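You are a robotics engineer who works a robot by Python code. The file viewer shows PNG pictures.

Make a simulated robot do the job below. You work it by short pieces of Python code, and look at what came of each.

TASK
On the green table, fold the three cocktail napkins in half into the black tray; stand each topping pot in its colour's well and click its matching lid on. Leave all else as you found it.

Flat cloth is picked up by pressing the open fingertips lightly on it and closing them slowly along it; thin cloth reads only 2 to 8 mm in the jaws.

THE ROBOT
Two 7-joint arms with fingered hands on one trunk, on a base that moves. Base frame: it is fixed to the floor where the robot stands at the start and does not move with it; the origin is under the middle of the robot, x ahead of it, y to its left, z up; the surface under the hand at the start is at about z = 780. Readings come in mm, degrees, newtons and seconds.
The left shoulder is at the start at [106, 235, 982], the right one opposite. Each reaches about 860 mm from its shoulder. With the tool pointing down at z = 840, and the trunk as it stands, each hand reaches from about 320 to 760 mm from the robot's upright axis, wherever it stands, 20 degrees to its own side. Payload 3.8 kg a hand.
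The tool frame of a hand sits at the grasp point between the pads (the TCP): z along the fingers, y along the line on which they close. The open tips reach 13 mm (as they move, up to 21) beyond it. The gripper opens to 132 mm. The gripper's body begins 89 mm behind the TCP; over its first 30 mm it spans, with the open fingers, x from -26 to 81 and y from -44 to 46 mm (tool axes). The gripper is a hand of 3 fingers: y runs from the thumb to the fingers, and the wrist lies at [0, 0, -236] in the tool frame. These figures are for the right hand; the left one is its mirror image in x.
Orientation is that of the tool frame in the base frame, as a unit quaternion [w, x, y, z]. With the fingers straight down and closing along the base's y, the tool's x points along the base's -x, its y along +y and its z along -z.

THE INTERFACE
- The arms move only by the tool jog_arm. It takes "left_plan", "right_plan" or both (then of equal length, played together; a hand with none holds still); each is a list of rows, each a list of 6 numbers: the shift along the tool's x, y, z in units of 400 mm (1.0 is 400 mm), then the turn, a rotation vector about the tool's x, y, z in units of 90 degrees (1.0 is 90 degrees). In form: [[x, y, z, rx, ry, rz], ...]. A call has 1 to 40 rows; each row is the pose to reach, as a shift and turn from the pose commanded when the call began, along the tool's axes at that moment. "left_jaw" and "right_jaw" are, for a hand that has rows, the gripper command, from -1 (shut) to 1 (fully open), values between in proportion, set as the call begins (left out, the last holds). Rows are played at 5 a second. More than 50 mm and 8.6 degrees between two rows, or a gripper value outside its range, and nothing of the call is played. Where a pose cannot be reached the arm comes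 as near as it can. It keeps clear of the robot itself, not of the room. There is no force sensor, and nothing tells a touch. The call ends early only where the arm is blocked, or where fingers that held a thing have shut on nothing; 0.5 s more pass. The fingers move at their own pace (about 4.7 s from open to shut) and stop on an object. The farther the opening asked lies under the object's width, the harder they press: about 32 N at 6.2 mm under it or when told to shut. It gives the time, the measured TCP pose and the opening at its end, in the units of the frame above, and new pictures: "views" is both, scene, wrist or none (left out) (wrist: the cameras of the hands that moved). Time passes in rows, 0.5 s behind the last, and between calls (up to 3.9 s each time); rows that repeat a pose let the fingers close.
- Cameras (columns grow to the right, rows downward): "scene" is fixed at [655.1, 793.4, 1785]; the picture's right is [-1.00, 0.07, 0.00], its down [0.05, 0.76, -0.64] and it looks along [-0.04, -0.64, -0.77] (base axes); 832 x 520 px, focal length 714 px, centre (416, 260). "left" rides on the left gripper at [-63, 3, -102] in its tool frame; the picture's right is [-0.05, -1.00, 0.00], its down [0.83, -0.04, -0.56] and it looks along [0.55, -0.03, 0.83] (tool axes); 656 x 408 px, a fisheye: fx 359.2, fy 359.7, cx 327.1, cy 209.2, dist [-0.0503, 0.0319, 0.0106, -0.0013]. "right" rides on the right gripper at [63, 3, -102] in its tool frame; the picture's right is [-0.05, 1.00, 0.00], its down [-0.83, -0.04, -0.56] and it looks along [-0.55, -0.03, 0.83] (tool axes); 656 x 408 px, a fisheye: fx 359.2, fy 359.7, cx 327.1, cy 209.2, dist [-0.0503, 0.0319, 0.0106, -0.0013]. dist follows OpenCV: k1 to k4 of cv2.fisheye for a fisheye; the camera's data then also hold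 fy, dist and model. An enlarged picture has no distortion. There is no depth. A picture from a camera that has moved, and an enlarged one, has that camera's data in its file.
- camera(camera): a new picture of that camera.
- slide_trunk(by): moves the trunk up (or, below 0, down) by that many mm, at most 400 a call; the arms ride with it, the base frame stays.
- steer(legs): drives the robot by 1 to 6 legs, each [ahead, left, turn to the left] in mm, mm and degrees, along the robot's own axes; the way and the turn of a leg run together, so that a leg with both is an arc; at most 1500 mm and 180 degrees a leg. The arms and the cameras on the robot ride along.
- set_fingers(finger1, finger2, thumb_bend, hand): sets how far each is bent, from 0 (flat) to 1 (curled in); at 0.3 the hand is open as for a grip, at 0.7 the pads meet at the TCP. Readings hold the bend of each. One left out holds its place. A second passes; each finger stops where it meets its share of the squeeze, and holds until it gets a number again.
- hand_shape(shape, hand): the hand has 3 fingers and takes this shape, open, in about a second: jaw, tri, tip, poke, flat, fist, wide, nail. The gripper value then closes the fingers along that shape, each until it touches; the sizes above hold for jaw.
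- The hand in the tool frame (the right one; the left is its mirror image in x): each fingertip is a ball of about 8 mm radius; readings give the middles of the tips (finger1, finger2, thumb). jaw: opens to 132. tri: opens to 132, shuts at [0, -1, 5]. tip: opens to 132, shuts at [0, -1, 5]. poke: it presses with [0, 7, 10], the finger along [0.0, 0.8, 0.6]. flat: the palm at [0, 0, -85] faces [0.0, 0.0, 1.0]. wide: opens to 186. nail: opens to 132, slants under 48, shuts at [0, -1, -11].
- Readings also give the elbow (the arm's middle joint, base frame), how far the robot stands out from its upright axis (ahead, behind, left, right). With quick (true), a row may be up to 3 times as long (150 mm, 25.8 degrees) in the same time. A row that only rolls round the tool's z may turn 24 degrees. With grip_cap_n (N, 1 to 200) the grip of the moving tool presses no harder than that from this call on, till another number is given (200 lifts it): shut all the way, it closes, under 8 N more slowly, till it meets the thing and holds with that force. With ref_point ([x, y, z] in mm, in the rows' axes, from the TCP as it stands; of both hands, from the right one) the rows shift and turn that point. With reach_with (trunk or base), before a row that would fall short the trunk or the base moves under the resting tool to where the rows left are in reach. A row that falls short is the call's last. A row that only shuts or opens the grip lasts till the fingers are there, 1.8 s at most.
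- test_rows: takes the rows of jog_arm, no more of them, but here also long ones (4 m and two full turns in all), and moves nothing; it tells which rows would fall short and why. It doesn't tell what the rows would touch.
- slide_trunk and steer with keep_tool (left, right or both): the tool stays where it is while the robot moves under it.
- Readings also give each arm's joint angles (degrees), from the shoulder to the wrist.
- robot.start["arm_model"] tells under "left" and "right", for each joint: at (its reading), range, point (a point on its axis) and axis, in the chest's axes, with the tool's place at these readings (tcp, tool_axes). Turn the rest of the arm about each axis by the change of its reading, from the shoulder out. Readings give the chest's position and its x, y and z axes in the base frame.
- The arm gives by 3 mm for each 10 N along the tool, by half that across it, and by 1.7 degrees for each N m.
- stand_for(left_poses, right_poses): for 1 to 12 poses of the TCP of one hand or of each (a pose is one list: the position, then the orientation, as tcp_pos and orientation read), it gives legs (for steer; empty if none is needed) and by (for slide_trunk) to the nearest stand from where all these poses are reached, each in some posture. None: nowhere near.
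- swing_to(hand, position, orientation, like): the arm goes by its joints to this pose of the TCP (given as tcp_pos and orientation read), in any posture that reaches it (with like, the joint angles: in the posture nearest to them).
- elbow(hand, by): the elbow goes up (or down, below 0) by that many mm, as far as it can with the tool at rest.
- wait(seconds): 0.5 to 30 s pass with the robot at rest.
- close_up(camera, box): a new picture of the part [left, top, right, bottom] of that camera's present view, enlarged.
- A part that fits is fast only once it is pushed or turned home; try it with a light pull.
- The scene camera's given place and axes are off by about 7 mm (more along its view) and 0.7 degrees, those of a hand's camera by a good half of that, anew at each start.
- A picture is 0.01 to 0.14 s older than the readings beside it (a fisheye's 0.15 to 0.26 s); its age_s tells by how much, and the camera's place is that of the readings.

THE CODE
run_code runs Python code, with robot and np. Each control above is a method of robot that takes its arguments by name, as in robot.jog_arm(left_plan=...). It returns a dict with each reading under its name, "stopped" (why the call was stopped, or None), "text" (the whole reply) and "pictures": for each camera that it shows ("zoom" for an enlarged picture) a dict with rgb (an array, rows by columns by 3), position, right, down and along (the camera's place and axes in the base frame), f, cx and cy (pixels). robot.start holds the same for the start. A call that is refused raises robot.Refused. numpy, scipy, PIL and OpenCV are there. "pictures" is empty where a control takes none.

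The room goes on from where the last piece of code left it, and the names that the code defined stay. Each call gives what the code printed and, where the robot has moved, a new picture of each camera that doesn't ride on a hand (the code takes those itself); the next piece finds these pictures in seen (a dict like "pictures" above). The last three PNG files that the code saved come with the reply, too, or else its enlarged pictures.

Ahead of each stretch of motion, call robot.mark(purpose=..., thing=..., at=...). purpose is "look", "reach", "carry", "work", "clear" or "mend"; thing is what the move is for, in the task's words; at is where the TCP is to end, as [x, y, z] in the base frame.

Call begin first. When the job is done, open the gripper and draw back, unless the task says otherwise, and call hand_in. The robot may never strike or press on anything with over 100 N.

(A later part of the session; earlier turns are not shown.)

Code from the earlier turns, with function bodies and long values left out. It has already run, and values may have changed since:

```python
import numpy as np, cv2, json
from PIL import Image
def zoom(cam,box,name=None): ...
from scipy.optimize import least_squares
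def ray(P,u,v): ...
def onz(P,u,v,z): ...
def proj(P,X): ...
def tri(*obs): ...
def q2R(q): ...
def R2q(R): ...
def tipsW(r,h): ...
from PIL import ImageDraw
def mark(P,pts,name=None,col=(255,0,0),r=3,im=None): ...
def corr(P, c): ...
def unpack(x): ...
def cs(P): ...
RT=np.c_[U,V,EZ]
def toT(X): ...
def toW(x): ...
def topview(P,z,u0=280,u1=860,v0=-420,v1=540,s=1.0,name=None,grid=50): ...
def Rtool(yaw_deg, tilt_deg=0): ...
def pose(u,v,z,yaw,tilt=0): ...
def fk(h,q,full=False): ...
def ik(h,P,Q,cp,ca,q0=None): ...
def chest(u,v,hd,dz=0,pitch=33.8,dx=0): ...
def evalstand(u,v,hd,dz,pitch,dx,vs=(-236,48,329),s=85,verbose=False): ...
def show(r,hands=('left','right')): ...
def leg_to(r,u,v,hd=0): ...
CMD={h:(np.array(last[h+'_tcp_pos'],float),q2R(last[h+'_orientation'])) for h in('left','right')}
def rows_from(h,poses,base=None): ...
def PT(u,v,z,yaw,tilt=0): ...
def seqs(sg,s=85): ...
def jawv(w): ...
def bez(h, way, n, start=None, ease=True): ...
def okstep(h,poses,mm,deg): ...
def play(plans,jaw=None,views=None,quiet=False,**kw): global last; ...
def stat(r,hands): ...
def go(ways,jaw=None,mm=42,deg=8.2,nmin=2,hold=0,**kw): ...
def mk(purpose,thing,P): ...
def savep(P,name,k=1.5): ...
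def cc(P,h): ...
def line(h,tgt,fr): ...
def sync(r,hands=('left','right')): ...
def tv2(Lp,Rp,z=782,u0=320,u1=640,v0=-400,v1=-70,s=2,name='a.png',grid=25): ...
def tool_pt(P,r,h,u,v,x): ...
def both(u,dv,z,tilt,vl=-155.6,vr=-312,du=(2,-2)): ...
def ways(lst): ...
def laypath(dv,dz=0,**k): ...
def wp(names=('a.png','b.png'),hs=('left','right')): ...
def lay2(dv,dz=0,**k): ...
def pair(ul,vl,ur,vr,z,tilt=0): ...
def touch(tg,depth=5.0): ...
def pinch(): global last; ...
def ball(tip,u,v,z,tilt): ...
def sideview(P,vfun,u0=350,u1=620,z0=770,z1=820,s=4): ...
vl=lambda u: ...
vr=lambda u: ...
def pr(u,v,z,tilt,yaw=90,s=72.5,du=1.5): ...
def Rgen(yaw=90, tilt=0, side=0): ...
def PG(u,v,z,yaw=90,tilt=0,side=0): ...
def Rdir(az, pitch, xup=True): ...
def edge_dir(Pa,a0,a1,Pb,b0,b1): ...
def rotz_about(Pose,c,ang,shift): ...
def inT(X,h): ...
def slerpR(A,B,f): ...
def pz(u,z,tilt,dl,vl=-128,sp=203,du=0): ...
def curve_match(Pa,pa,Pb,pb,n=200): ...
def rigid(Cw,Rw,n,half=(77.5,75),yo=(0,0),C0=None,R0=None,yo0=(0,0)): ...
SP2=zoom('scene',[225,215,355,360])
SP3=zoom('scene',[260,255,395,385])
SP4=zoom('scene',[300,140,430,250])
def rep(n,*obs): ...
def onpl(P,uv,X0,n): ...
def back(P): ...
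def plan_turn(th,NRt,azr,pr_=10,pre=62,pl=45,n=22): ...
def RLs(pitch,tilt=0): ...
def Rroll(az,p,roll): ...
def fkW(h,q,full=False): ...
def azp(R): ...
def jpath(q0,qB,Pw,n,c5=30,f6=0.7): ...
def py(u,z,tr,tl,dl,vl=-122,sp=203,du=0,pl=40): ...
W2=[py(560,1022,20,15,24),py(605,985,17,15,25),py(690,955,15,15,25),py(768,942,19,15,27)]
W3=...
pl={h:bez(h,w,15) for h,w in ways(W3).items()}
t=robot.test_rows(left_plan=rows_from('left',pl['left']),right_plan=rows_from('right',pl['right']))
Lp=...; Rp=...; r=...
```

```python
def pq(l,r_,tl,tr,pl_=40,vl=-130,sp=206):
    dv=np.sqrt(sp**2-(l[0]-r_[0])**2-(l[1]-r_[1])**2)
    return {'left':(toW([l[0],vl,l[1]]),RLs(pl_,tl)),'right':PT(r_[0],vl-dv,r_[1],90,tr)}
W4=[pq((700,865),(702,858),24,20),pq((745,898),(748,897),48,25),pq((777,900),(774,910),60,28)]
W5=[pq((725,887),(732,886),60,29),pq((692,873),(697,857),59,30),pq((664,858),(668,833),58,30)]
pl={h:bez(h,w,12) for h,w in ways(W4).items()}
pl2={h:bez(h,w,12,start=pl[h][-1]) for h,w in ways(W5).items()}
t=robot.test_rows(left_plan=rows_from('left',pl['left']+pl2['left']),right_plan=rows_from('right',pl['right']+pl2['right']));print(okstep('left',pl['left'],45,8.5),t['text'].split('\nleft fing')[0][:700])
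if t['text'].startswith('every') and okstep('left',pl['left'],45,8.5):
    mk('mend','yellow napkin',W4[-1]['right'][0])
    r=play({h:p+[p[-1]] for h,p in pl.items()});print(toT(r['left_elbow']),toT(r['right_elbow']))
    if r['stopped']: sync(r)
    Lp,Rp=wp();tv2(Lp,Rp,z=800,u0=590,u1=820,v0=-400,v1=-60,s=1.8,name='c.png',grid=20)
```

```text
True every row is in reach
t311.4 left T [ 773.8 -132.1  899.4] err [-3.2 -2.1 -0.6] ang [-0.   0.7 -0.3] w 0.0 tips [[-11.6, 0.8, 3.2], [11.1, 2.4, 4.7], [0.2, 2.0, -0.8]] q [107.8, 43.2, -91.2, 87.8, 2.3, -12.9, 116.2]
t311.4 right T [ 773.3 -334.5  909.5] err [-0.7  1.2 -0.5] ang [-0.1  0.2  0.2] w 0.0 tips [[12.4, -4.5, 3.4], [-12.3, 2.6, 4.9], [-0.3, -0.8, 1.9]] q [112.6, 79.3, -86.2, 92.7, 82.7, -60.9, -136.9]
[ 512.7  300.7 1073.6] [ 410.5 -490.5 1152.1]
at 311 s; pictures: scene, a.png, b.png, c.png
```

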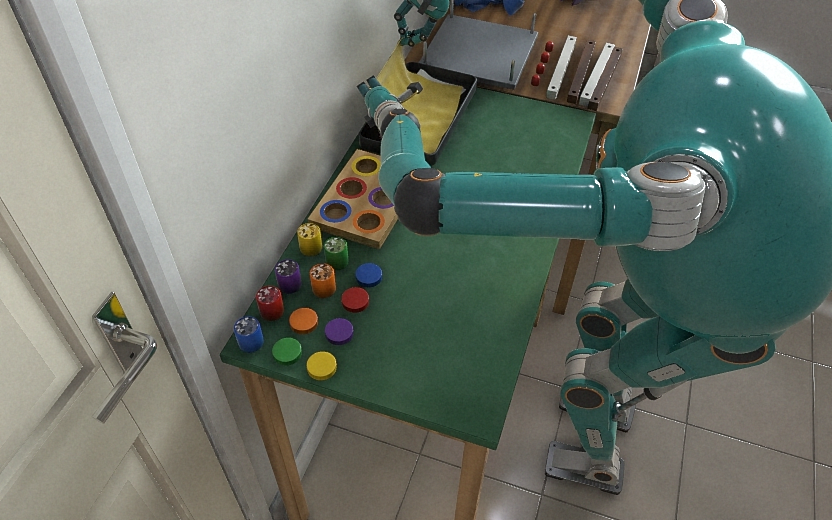

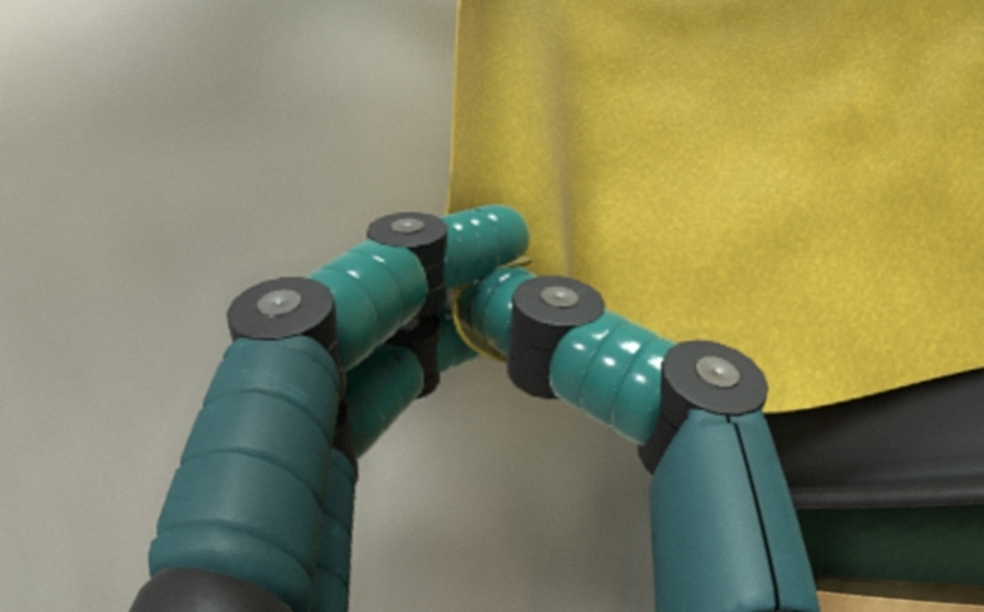

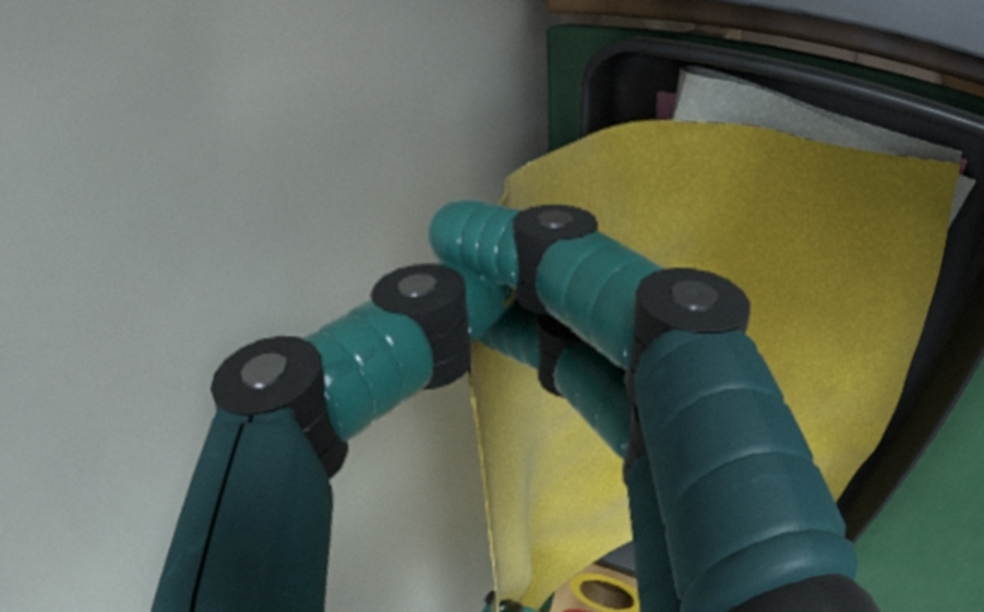

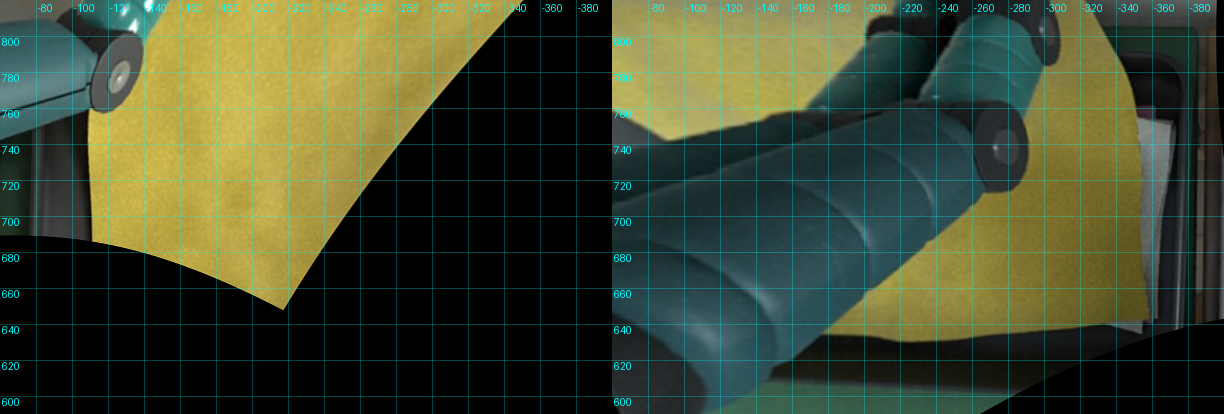

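```python
W5=[pq((762,888),(762,896),60,29),pq((725,878),(730,880),60,29),pq((695,868),(697,855),59,30),pq((672,858),(669,832),58,30)]
mk('work','yellow napkin',W5[-1]['right'][0])
pl2={h:bez(h,w,12) for h,w in ways(W5).items()}
r=play({h:p+[p[-1]] for h,p in pl2.items()});print(toT(r['left_elbow']),toT(r['right_elbow']))
if r['stopped']: sync(r)
Lp,Rp=wp();tv2(Lp,Rp,z=803,u0=590,u1=820,v0=-400,v1=-60,s=1.8,name='c.png',grid=20)
```

```text
t314.2 left T [ 669.  -130.5  857.6] err [-3.  -0.5 -0.4] ang [-0.2  0.1 -0.5] w 0.0 tips [[-11.6, 0.8, 3.2], [11.1, 2.4, 4.7], [0.2, 2.0, -0.8]] q [99.0, 46.7, -88.9, 109.1, -4.8, -30.4, 116.5]
t314.2 right T [ 668.6 -332.8  831.9] err [-0.4  1.5 -0.1] ang [-0.1  0.1  0.4] w 0.0 tips [[12.4, -4.5, 3.4], [-12.3, 2.6, 4.9], [-0.3, -0.8, 1.9]] q [102.4, 91.0, -88.9, 119.7, 62.3, -53.8, -114.8]
[ 498.5  331.6 1033. ] [ 353.9 -533.8 1138.9]
at 314 s; pictures: scene, a.png, b.png, c.png
```

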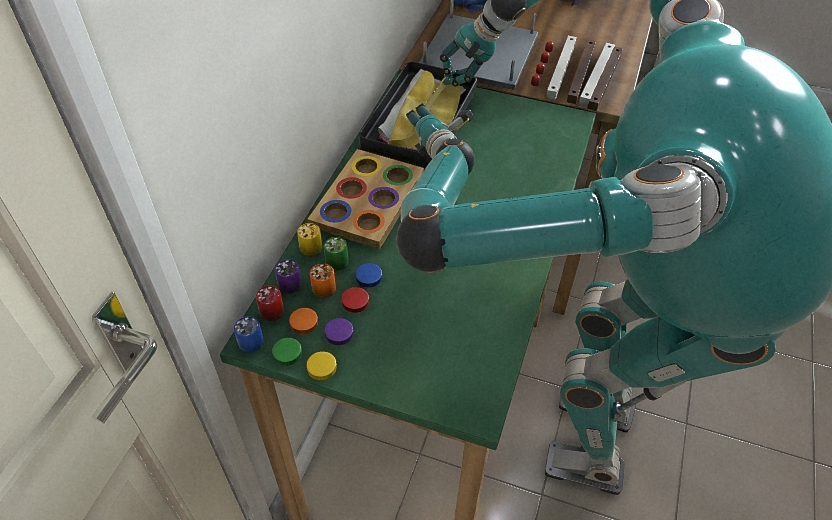

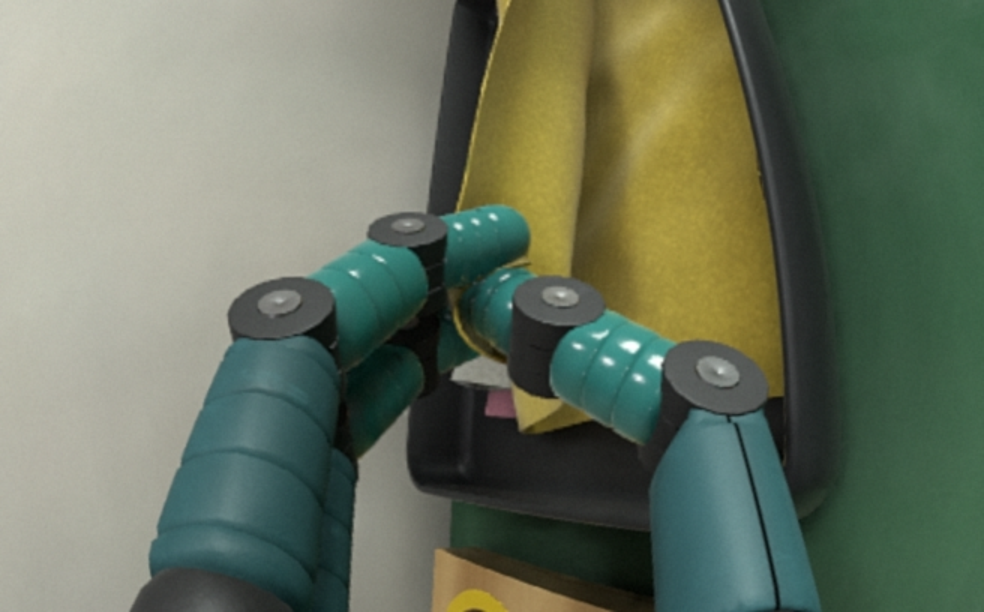

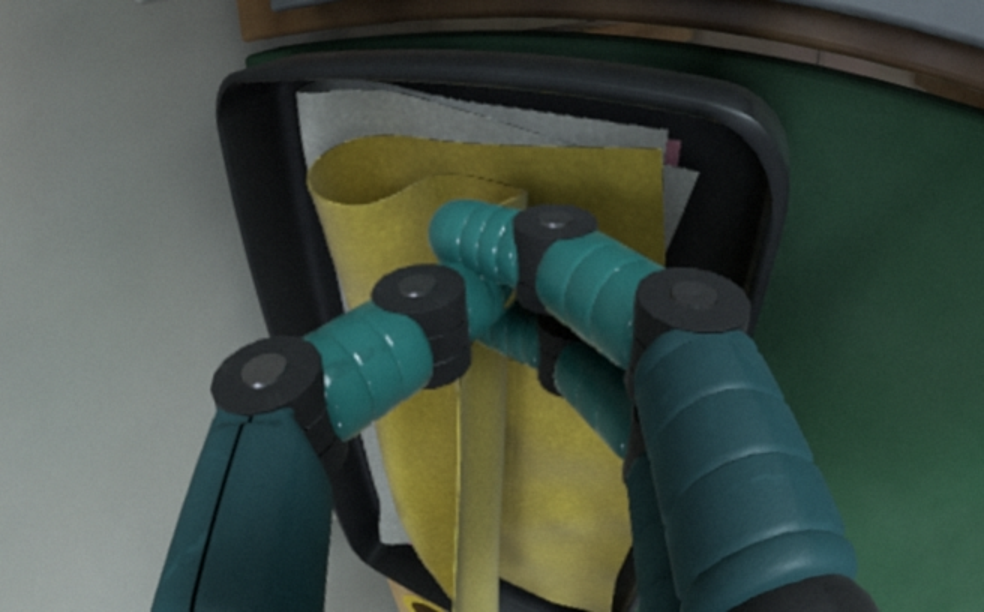

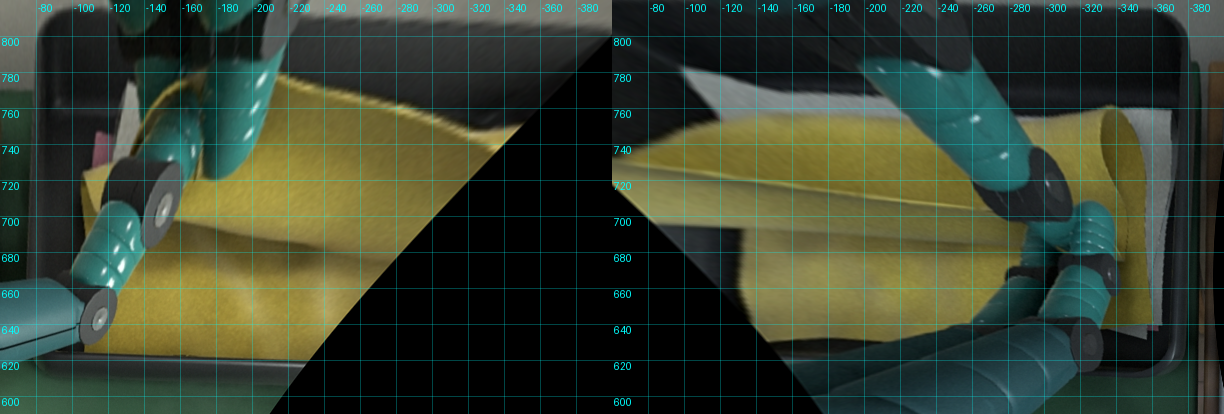

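```python
Zs=zoom('scene',[365,55,485,160],'a.png');Zs2=zoom('scene',[375,95,445,155],'b.png');Zr=zoom('right',[190,70,400,280],'c.png')
```

```text
at 314 s; pictures: a.png, b.png, c.png
```

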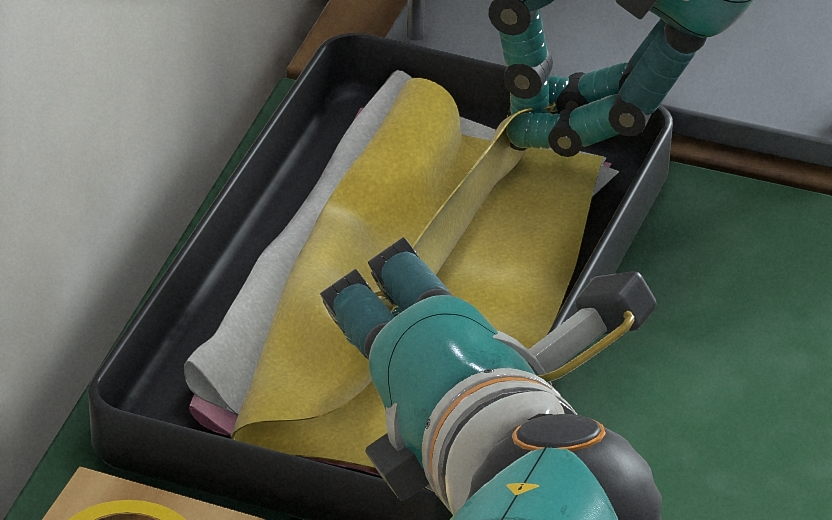

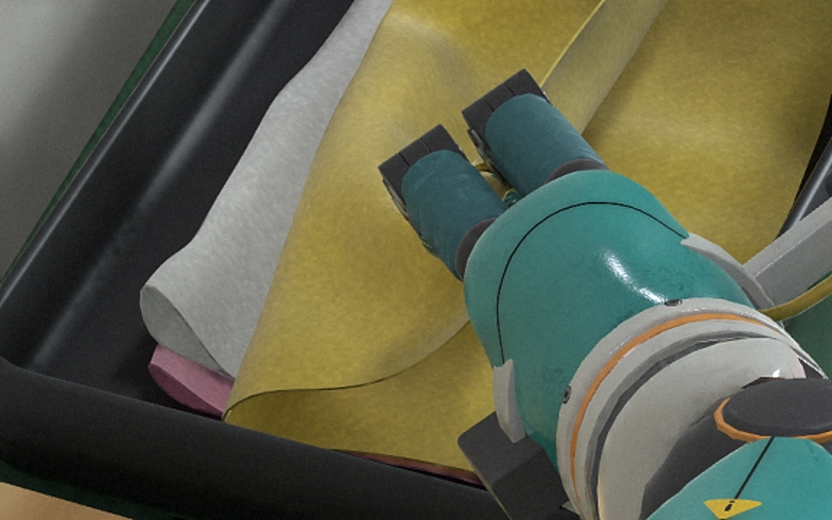

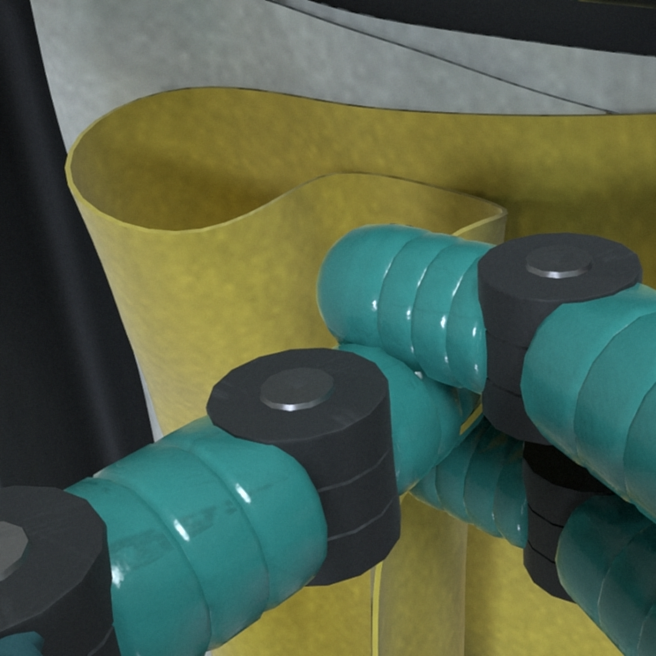

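```python
zs=cs(Zs);zs2=cs(Zs2);lp=cc(Lp,'l');rp=cc(Rp,'r');zr=cc(Zr,'r')
X,e=tri((zs2,222,415),(lp,520/1.5,432/1.5));print('left apex',toT(X),e)
X,e=tri((zs,603,157),(rp,663/1.5,149/1.5));print('right lower corner',toT(X),e)
for o in curve_match(zs,[(415,78),(440,85),(455,102),(460,125)],zr,[(68,160),(80,195),(120,222),(175,231),(225,222),(270,200),(310,180),(345,173)]): print('loop',o)
for z in (790,800,810):
    print(z,'left edge',[np.round(toT(onz(zs2,*p,z))) for p in [(222,418),(350,450),(470,470)]],'lower left corner',toT(onz(rp,630/1.5,600/1.5,z)), [np.round(toT(onz(lp,p[0]/1.5,p[1]/1.5,z))) for p in [(590,421),(781,398)]])
for v in (-105,-112): 
    pts_=[]
    for p in [(222,415),(245,398),(300,390),(360,386),(410,367),(468,322)]:
        o,d=ray(zs2,*p);o=toT(o);d=toT(d);pts_.append(np.round(o+d*(v-o[1])/d[1]))
    print(pts_)
```

```text
left apex [ 730.2 -105.7  797.9] [0.3, 0.3]
right lower corner [ 640.6 -357.9  792.5] [1.8, 1.8]
loop [(array([ 728., -343.,  824.]), 0.2)]
loop [(array([ 715., -342.,  824.]), 0.0)]
loop [(array([ 708., -344.,  815.]), 0.1)]
loop [(array([ 705., -344.,  803.]), 0.1)]
790 left edge [array([ 733., -113.,  790.]), array([ 699., -112.,  790.]), array([ 669., -115.,  790.])] lower left corner [ 623.9 -139.5  790. ] [array([ 702., -109.,  790.]), array([ 631., -108.,  790.])]
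800 left edge [array([ 729., -102.,  800.]), array([ 695., -101.,  800.]), array([ 665., -104.,  800.])] lower left corner [ 623.2 -159.1  800. ] [array([ 692., -107.,  800.]), array([ 627., -106.,  800.])]
810 left edge [array([724., -91., 810.]), array([691., -90., 810.]), array([661., -93., 810.])] lower left corner [ 622.6 -178.7  810. ] [array([ 682., -106.,  810.]), array([ 622., -105.,  810.])]
[array([ 730., -105.,  798.]), array([ 724., -105.,  805.]), array([ 709., -105.,  812.]), array([ 694., -105.,  817.]), array([ 681., -105.,  827.]), array([ 666., -105.,  845.])]
[array([ 733., -112.,  792.]), array([ 726., -112.,  799.]), array([ 712., -112.,  806.]), array([ 696., -112.,  811.]), array([ 683., -112.,  821.]), array([ 669., -112.,  839.])]
at 314 s; pictures: none, as the robot has not moved
```

```python
Wa=[pq((720,885),(705,862),59,29),pq((774,897),(750,897),60,28)]
Wb=[pq((750,880),(728,876),60,28),pq((722,868),(694,850),59,28),pq((701,860),(666,826),58,26)]
pa={h:bez(h,w,7) for h,w in ways(Wa).items()}
pb={h:bez(h,w,10,start=pa[h][-1]) for h,w in ways(Wb).items()}
mk('mend','yellow napkin',Wb[-1]['right'][0])
r=play({h:pa[h]+[pa[h][-1]]+pb[h] for h in pa});print(toT(r['left_elbow']),toT(r['right_elbow']))
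if r['stopped']: sync(r)
Lp,Rp=wp();Zs=zoom('scene',[365,55,485,160],'c.png')
```

```text
t318.3 left T [ 698.3 -131.   859.5] err [-2.7 -1.  -0.5] ang [-0.3  0.1 -0.3] w 0.0 tips [[-11.6, 0.8, 3.2], [11.1, 2.4, 4.7], [0.2, 2.0, -0.8]] q [99.9, 45.5, -88.9, 102.7, -4.1, -25.1, 117.0]
t318.3 right T [ 666.4 -329.4  826.5] err [0.4 0.8 0.5] ang [-0.3 -0.1 -0.2] w 0.0 tips [[12.4, -4.5, 3.4], [-12.3, 2.6, 4.9], [-0.3, -0.8, 1.9]] q [102.8, 88.8, -88.9, 117.2, 67.1, -56.0, -117.5]
[ 500.8  323.7 1039.1] [ 363.  -527.6 1138. ]
at 318 s; pictures: scene, a.png, b.png, c.png
```

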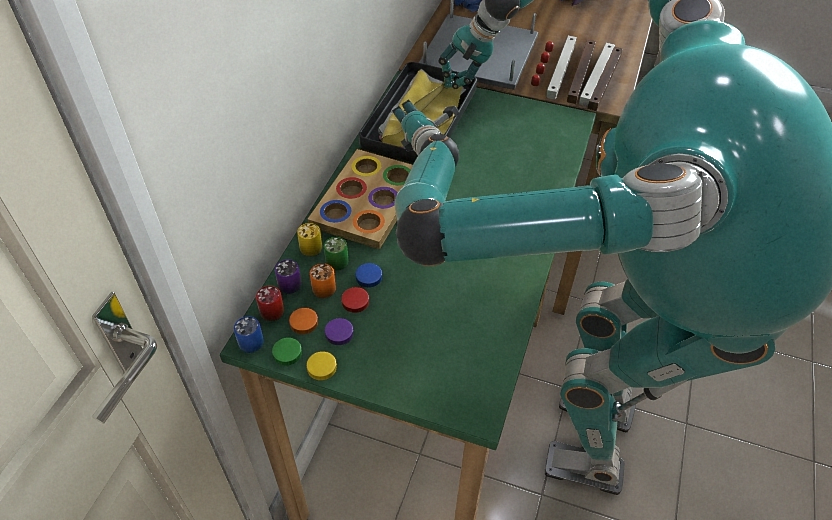

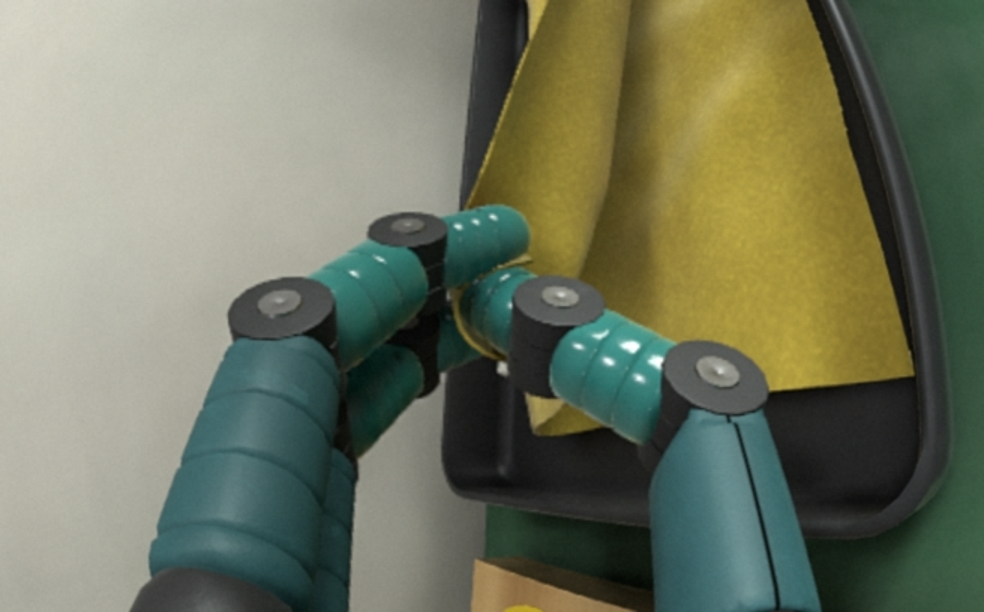

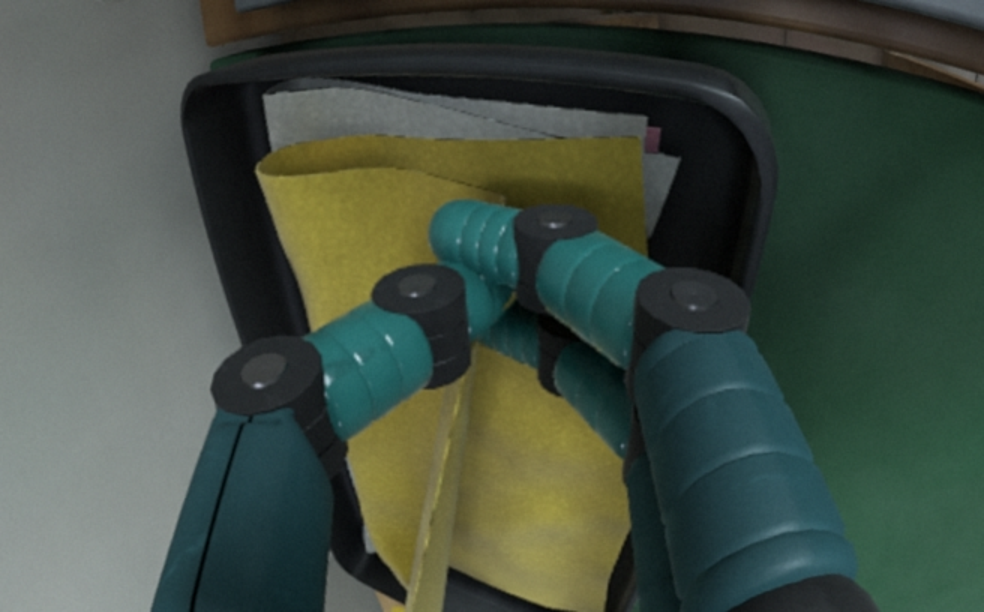

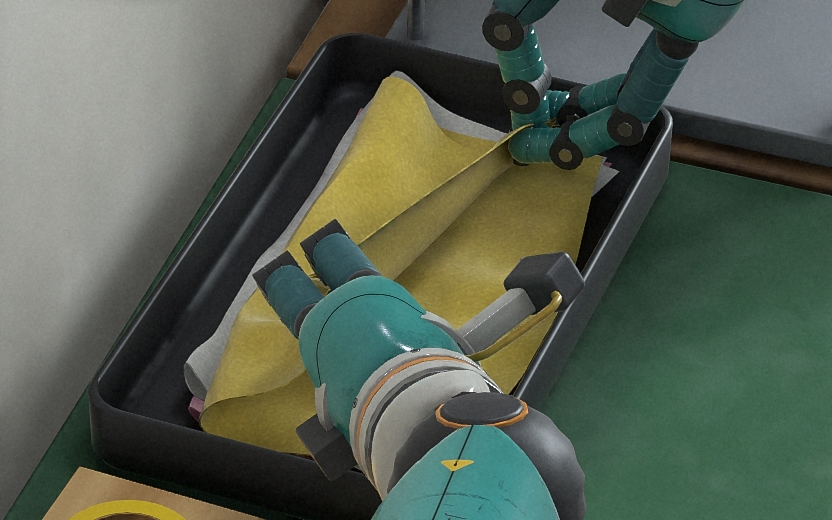

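```python
zs=cs(Zs);lp=cc(Lp,'l');rp=cc(Rp,'r')
X,e=tri((zs,201,424),(lp,534/1.5,433/1.5));print('left apex',toT(X),e)
X,e=tri((zs,392,77),(rp,257/1.5,168/1.5));print('right apex',toT(X),e)
print('lower left corner',[toT(onz(lp,913/1.5,377/1.5,z)) for z in (792,797,802)])
print(np.round(RT.T@CMD['left'][1],2))
def clear_pts(h,pose,w=24):
    s=1 if h=='right' else -1
    P=np.array([[0,-(9+w/2),4],[0,-(20+w*.45),-14],[0,-(42+w*.3),-43],[12,8+w/2,5],[-12,8+w/2,5],[12,20+w*.45,-14],[-12,20+w*.45,-14],[12,42+w*.3,-43],[-12,42+w*.3,-43],[28,-46,-89],[-28,-46,-89]],float)
    return toT(pose[0]+P@pose[1].T)
print(np.round(clear_pts('left',CMD['left'])));print(np.round(clear_pts('right',CMD['right'])))
```

```text
left apex [ 743.7 -104.1  803.4] [1.9, 1.9]
right apex [ 742.8 -350.5  819.5] [2.9, 2.9]
lower left corner [array([ 623.5, -107.3,  792. ]), array([ 622.6, -106.7,  797. ]), array([ 621.8, -106.1,  802. ])]
[[ 0.7  0.5  0.6]
 [ 0.6  0.  -0.8]
 [-0.4  0.8 -0.3]]
[[ 692. -133.  841.]
 [ 677. -119.  839.]
 [ 651.  -97.  833.]
 [ 722. -126.  870.]
 [ 707. -142.  880.]
 [ 717. -112.  886.]
 [ 702. -127.  896.]
 [ 711.  -89.  911.]
 [ 696. -105.  921.]
 [ 646.  -44.  840.]
 [ 610.  -80.  863.]]
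[[ 687. -330.  832.]
 [ 688. -330.  852.]
 [ 691. -330.  886.]
 [ 650. -342.  813.]
 [ 650. -318.  813.]
 [ 632. -342.  825.]
 [ 632. -318.  825.]
 [ 603. -342.  843.]
 [ 603. -318.  843.]
 [ 668. -358.  926.]
 [ 668. -302.  926.]]
at 318 s; pictures: none, as the robot has not moved
```

```python
Ls=[(700,-130,860),(698,-130,860),(694,-130,860),(686,-129,861),(675,-128,863),(661,-126,867),(646,-123,874),(632,-119,885),(620,-115,900),(612,-112,915)]
Rs=[(666,-330,826),(665,-331,827),(664,-332,829),(661,-333,832),(657,-334,837),(652,-335,845),(646,-336,857),(640,-336,873),(634,-336,892),(630,-336,908)]
mk('clear','yellow napkin',toW(Rs[-1]))
r=play({'left':[(toW(p),CMD['left'][1]) for p in Ls],'right':[(toW(p),CMD['right'][1]) for p in Rs]},jaw=22)
if r['stopped']: sync(r)
Lp,Rp=wp();Zs=zoom('scene',[350,50,485,170],'c.png')
```

```text
t321.6 left T [ 609.9 -111.7  915.4] err [-2.1  0.3  0.4] ang [-0.1  0.  -0.2] w 21.8 tips [[-11.6, 19.0, 5.1], [12.3, 19.9, 4.6], [-0.5, -19.6, 3.7]] q [105.3, 53.7, -90.0, 126.8, 1.1, -41.2, 116.6]
t321.6 right T [ 629.  -335.2  908.2] err [-1.   0.8  0.2] ang [ 0.3  0.1 -0. ] w 23.3 tips [[11.7, 19.0, 4.6], [-12.2, 20.0, 4.9], [-0.5, -20.8, 3.6]] q [112.8, 98.8, -86.7, 125.4, 78.5, -63.6, -122.3]
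at 322 s; pictures: scene, a.png, b.png, c.png
```

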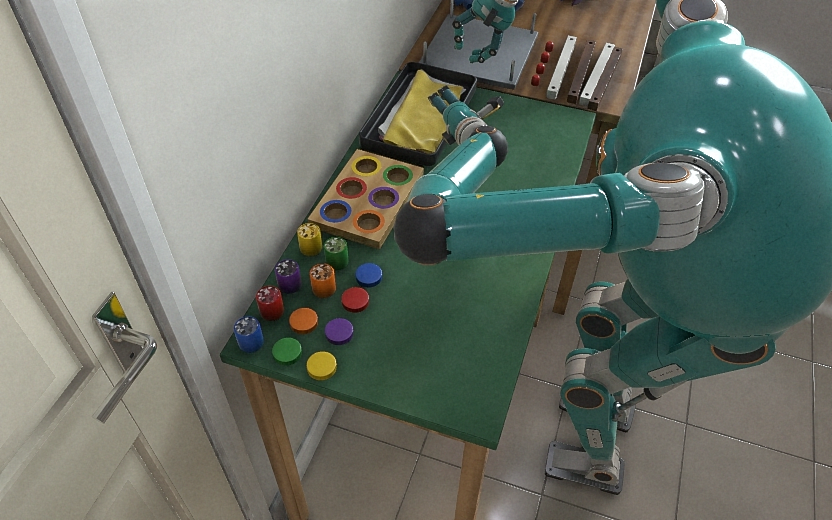

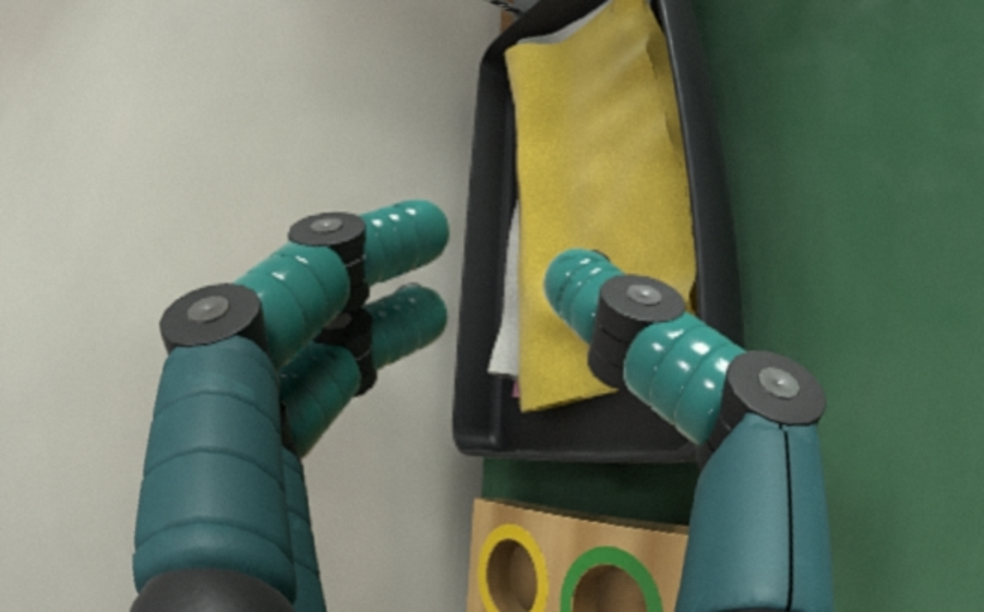

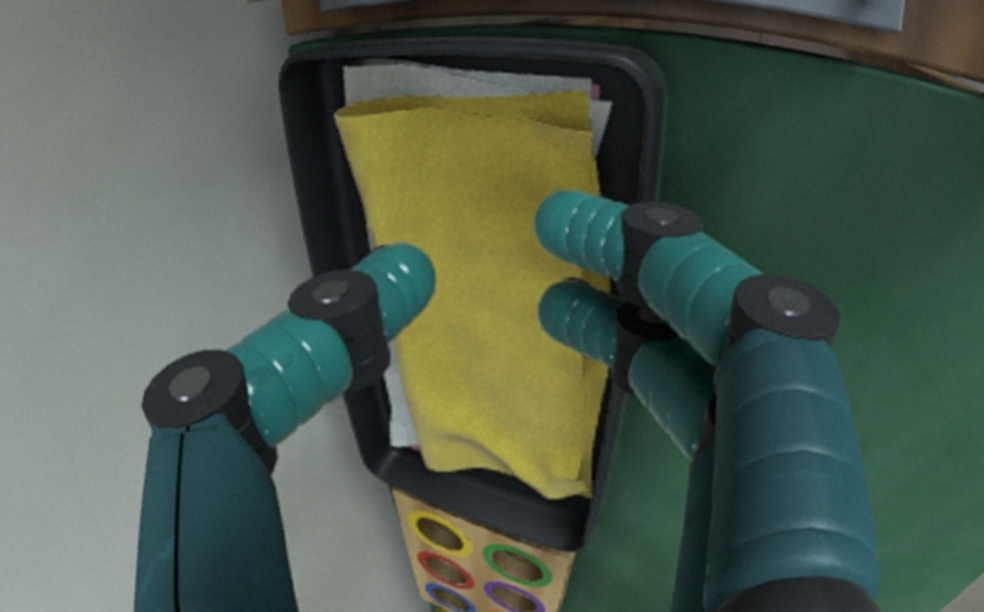

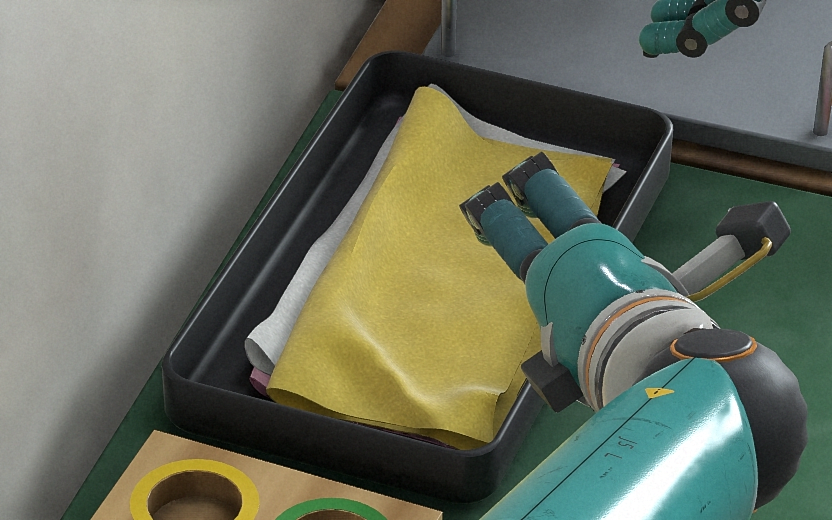

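```python
Image.fromarray(SP2['rgb']).save('a.png');Image.fromarray(SP3['rgb']).save('b.png');Image.fromarray(SP4['rgb']).save('c.png')
print(SP2['rgb'].shape,SP2['f'],SP3['f'],SP4['f'])
```

```text
(520, 832, 3) 2561.8 2857.4 3376.9
at 322 s; pictures: a.png, b.png, c.png
```

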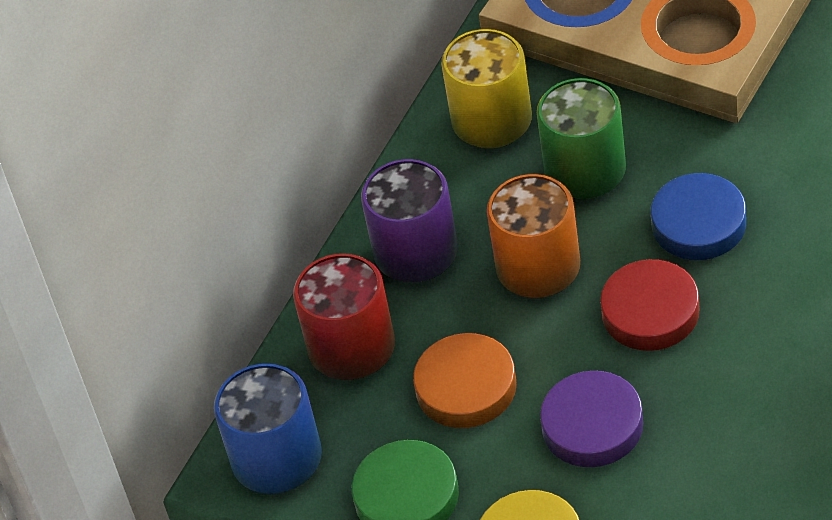

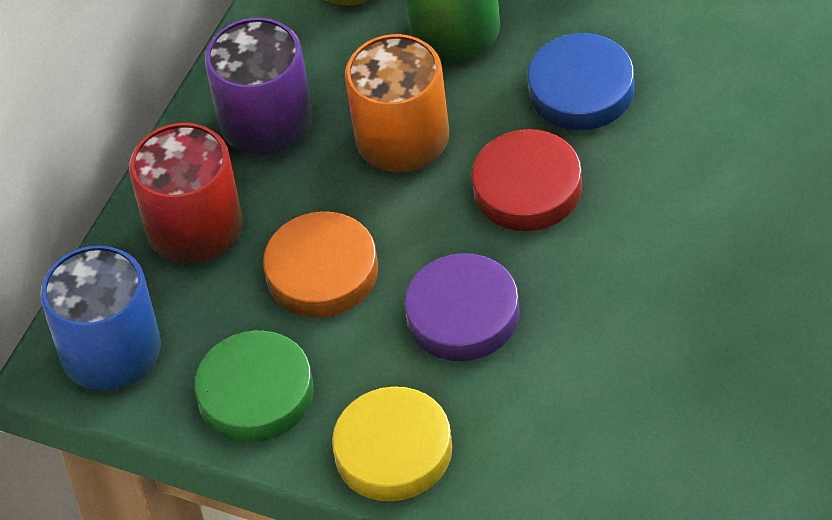

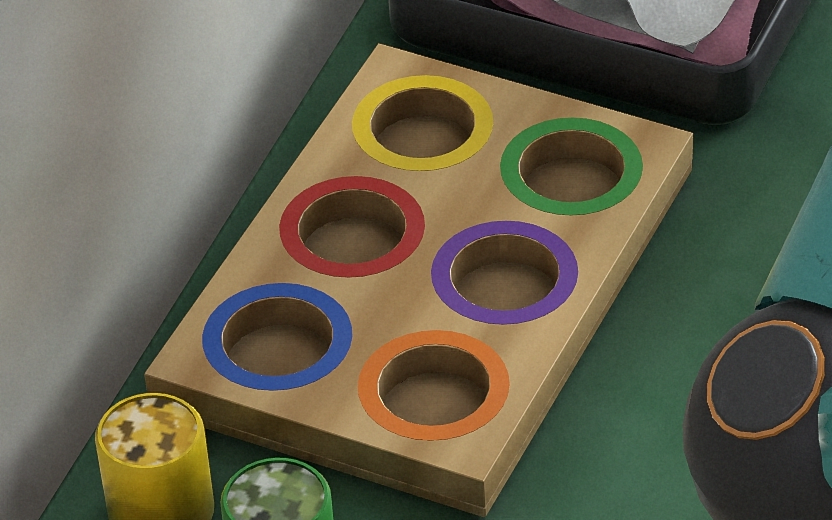

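```python
from scipy.ndimage import map_coordinates,gaussian_filter
def ring(c,r,z,a): return toW(np.c_[c[0]+r*np.cos(a),c[1]+r*np.sin(a),np.full(len(a),z)])
def cyl_pts(P,u,v,r,z0,z1,parts='tbs',n=48):
    o=toT(P['position']);a0=np.arctan2(o[1]-v,o[0]-u);D=np.hypot(o[1]-v,o[0]-u);h=np.arccos(min(1,r/max(D,1e-6)))
    X=[];Tn=[]
    def arc(a,z):
        X.append(ring((u,v),r,z,a));Tn.append(ring((u,v),r,z,a+0.01))
    if 't' in parts: arc(a0+np.linspace(0,2*np.pi,n,endpoint=False),z1)
    if 'f' in parts: arc(a0+np.linspace(h,2*np.pi-h,n//2),z1)
    if 'b' in parts and h>0.2: arc(a0+np.linspace(-h,h,n//2)*0.9,z0)
    if 's' in parts and h>0.2:
        for s in(-1,1):
            zz=np.linspace(z0+2,z1-2,max(3,int((z1-z0)/4)));a=a0+s*h
            p=np.c_[np.full(len(zz),u+r*np.cos(a)),np.full(len(zz),v+r*np.sin(a)),zz];X.append(toW(p));Tn.append(toW(p+[0,0,.3]))
    return np.vstack(X),np.vstack(Tn)
def prep(P,sig=1.0):
    if 'lab' not in P:
        L=cv2.cvtColor(P['rgb'],cv2.COLOR_RGB2LAB).astype(np.float32)*np.array([.6,1.2,1.2],np.float32)
        P['lab']=np.stack([gaussian_filter(L[...,i],sig) for i in range(3)],-1)
    return P['lab']
def edges(P,X,Tn,k,mask=None):
    L=prep(P);p=proj(P,X);t=proj(P,Tn)-p;t/=np.linalg.norm(t,axis=1)[:,None]+1e-9;nn=np.c_[-t[:,1],t[:,0]]
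    s=np.arange(-k,k+.01,.25);Q=p[:,None,:]+nn[:,None,:]*s[None,:,None]
    V=np.stack([map_coordinates(L[...,i],[Q[...,1],Q[...,0]],order=1,mode='nearest') for i in range(3)],-1)
    g=np.linalg.norm(V[:,4:]-V[:,:-4],axis=2);sc=s[2:-2];gw=g*np.exp(-(sc/k)**2*0.7)
    j=gw.argmax(1);w=g[np.arange(len(j)),j];e=p+nn*sc[j][:,None]
    ok=(w>1.5)&(j>0)&(j<len(sc)-1)&(e[:,0]>2)&(e[:,1]>2)&(e[:,0]<L.shape[1]-3)&(e[:,1]<L.shape[0]-3)
    if mask is not None: ok&=mask(e)
    return e,nn,ok
def fitcyl(Ps,x0,free,parts='tbs',kmm=(5,3,1.5,1.0),masks=None):
    x=np.array(x0,float);free=list(free)
    for km in kmm:
        obs=[]
        for i,P in enumerate(Ps):
            sc=P['f']/np.linalg.norm(toW([x[0],x[1],x[4]])-P['position']);pa=parts if isinstance(parts,str) else parts[i]
            X,Tn=cyl_pts(P,*x,parts=pa);obs.append((P,sc,pa,*edges(P,X,Tn,max(2.0,km*sc),masks[i] if masks else None),len(X)))
        def f(y):
            xx=x.copy();xx[free]=y;o=[]
            for P,sc,pa,e,nn,ok,m in obs:
                X,_=cyl_pts(P,*xx,parts=pa)
                if len(X)!=m: X=X[np.linspace(0,len(X)-1,m).round().astype(int)]
                o.append((((proj(P,X)-e)*nn).sum(1)/sc)[ok])
            return np.concatenate(o)
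        s=least_squares(f,x[free],loss='cauchy',f_scale=0.15*km+0.1);x[free]=s.x
    return x,float(np.median(abs(s.fun))),len(s.fun)
def drawcyl(P,xs,name=None,parts='tbs'):
    im=Image.fromarray(P['rgb']);d=ImageDraw.Draw(im)
    for x in xs:
        for q in proj(P,cyl_pts(P,*x,parts=parts)[0]): d.point([(q[0],q[1])],fill=(0,255,255));d.ellipse([q[0]-1,q[1]-1,q[0]+1,q[1]+1],outline=(0,255,255))
    if name: im.save(name)
    return im
s2=cs(SP2);s3=cs(SP3);s4=cs(SP4)
POT0={'blue':(261,399),'red':(339,286),'purple':(405,190),'yellow':(484,58),'orange':(530,206),'green':(579,107)}
LID0={'green':(253,375),'orange':(319,252),'yellow':(392,432),'purple':(462,297),'red':(526,169),'blue':(580,71)}
POT={};LID={}
for c_,p in POT0.items():
    X=toT(onz(s2,*p,835));x,e,n=fitcyl([s2],[X[0],X[1],21,780,835],[0,1,2,4]);POT[c_]=x;print('pot',c_,x,round(e,2),n)
for c_,p in LID0.items():
    X=toT(onz(s3,*p,792));x,e,n=fitcyl([s3],[X[0],X[1],24,780,792],[0,1,2,4]);LID[c_]=x;print('lid',c_,x,round(e,2),n)
drawcyl(s2,POT.values(),'a.png');drawcyl(s3,LID.values(),'b.png');
```

```text
pot blue [769.  437.6  19.5 780.  832. ] 0.18 85
pot red [766.  368.9  20.6 780.  832. ] 0.18 84
pot purple [761.9 305.9  19.5 780.  835.1] 0.24 87
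pot yellow [763.6 212.1  20.8 780.  832. ] 0.18 77
pot orange [701.3 292.8  20.5 780.  832. ] 0.27 88
pot green [704.3 227.   20.8 780.  832. ] 0.13 76
lid green [705.2 435.   23.8 780.  791.5] 0.06 78
lid orange [705.6 369.1  23.8 780.  791.3] 0.03 78
lid yellow [639.7 441.4  23.9 780.  791.5] 0.06 78
lid purple [639.6 369.3  23.8 780.  791.5] 0.05 78
lid red [639.5 297.2  23.8 780.  791.5] 0.02 78
lid blue [637.7 237.   23.8 780.  791.6] 0.08 78
at 322 s; pictures: a.png, b.png
```

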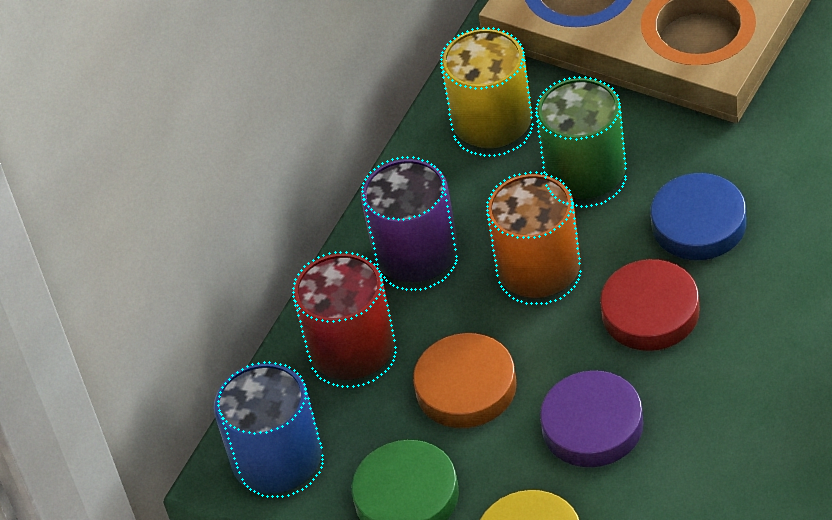

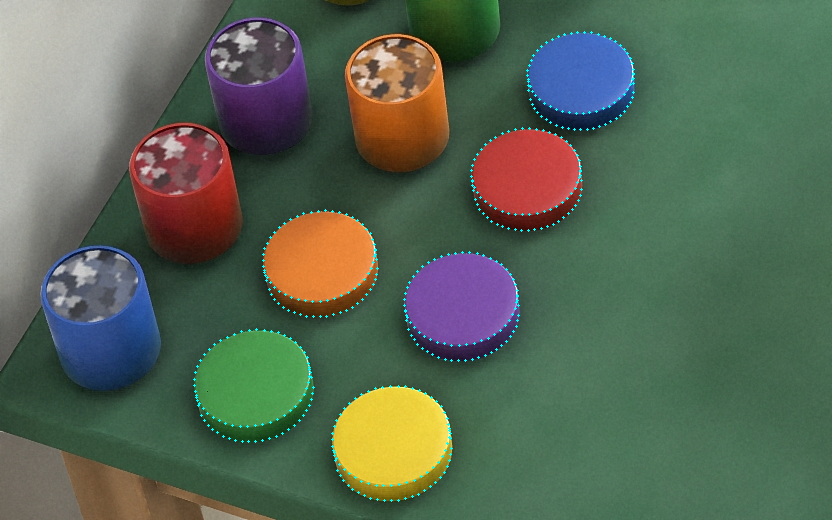

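```python
for c_,p in POT0.items():
    X=toT(onz(s2,*p,827));x,e,n=fitcyl([s2],[X[0],X[1],20.6,780,827],[0,1,2,4],parts='fbs',kmm=(2.5,1.5,1,0.8));POT[c_]=x;print('pot',c_,x,round(e,2),n)
drawcyl(s2,POT.values(),'a.png')
# rack height from its near-left vertical edge
Xb=toT(onz(s4,485,515,780));o,d=ray(s4,484,481);o=toT(o);d=toT(d);s=((Xb-o)[:2]@d[:2])/(d[:2]@d[:2]);print('rack corner',Xb,o+d*s)
ZR=float((o+d*s)[2])
WELL0={'yellow':(422,122),'green':(571,166),'red':(352,226),'purple':(504,272),'blue':(277,336),'orange':(433,385)}
WELL={}
for c_,p in WELL0.items():
    X=toT(onz(s4,*p,ZR));xo,e,n=fitcyl([s4],[X[0],X[1],30,ZR-1,ZR],[0,1,2],parts='t',kmm=(2.5,1.5,1))
    xi,e2,n=fitcyl([s4],[xo[0],xo[1],22,ZR-1,ZR],[0,1,2],parts='t',kmm=(2,1,.6));WELL[c_]=xo;print(c_,xo,round(e,2),xi,round(e2,2))
im=drawcyl(s4,list(WELL.values())+[[*w[:2],21.8,0,z] for w in WELL.values() for z in (ZR,)]+[[*WELL['orange'][:2],21.8,0,ZR-18],[*WELL['purple'][:2],21.8,0,ZR-16],[*WELL['green'][:2],21.8,0,ZR-20]],'b.png',parts='t')
```

```text
pot blue [772.9 435.1  21.1 780.  824.5] 0.02 70
pot red [769.  364.9  21.  780.  825. ] 0.03 70
pot purple [765.6 300.4  21.  780.  825.1] 0.12 68
pot yellow [766.8 206.8  21.1 780.  825.1] 0.12 70
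pot orange [703.8 288.5  21.  780.  824.9] 0.11 70
pot green [707.1 221.8  21.1 780.  824.8] 0.12 69
rack corner [644.  166.4 780. ] [643.8 166.3 800.2]
yellow [744.6 -20.6  30.6 799.2 800.2] 0.02 [744.4 -20.4  22.4 799.2 800.2] 0.01
green [674.3 -16.5  30.6 799.2 800.2] 0.03 [674.  -16.3  22.3 799.2 800.2] 0.09
red [748.4  49.9  30.6 799.2 800.2] 0.06 [748.7  49.9  22.6 799.2 800.2] 0.08
purple [678.2  53.8  30.6 799.2 800.2] 0.04 [678.4  53.7  22.7 799.2 800.2] 0.02
blue [752.3 120.1  30.6 799.2 800.2] 0.03 [752.5 120.   22.7 799.2 800.2] 0.04
orange [682.1 124.   30.7 799.2 800.2] 0.07 [681.8 124.3  22.2 799.2 800.2] 0.09
at 322 s; pictures: a.png, b.png
```

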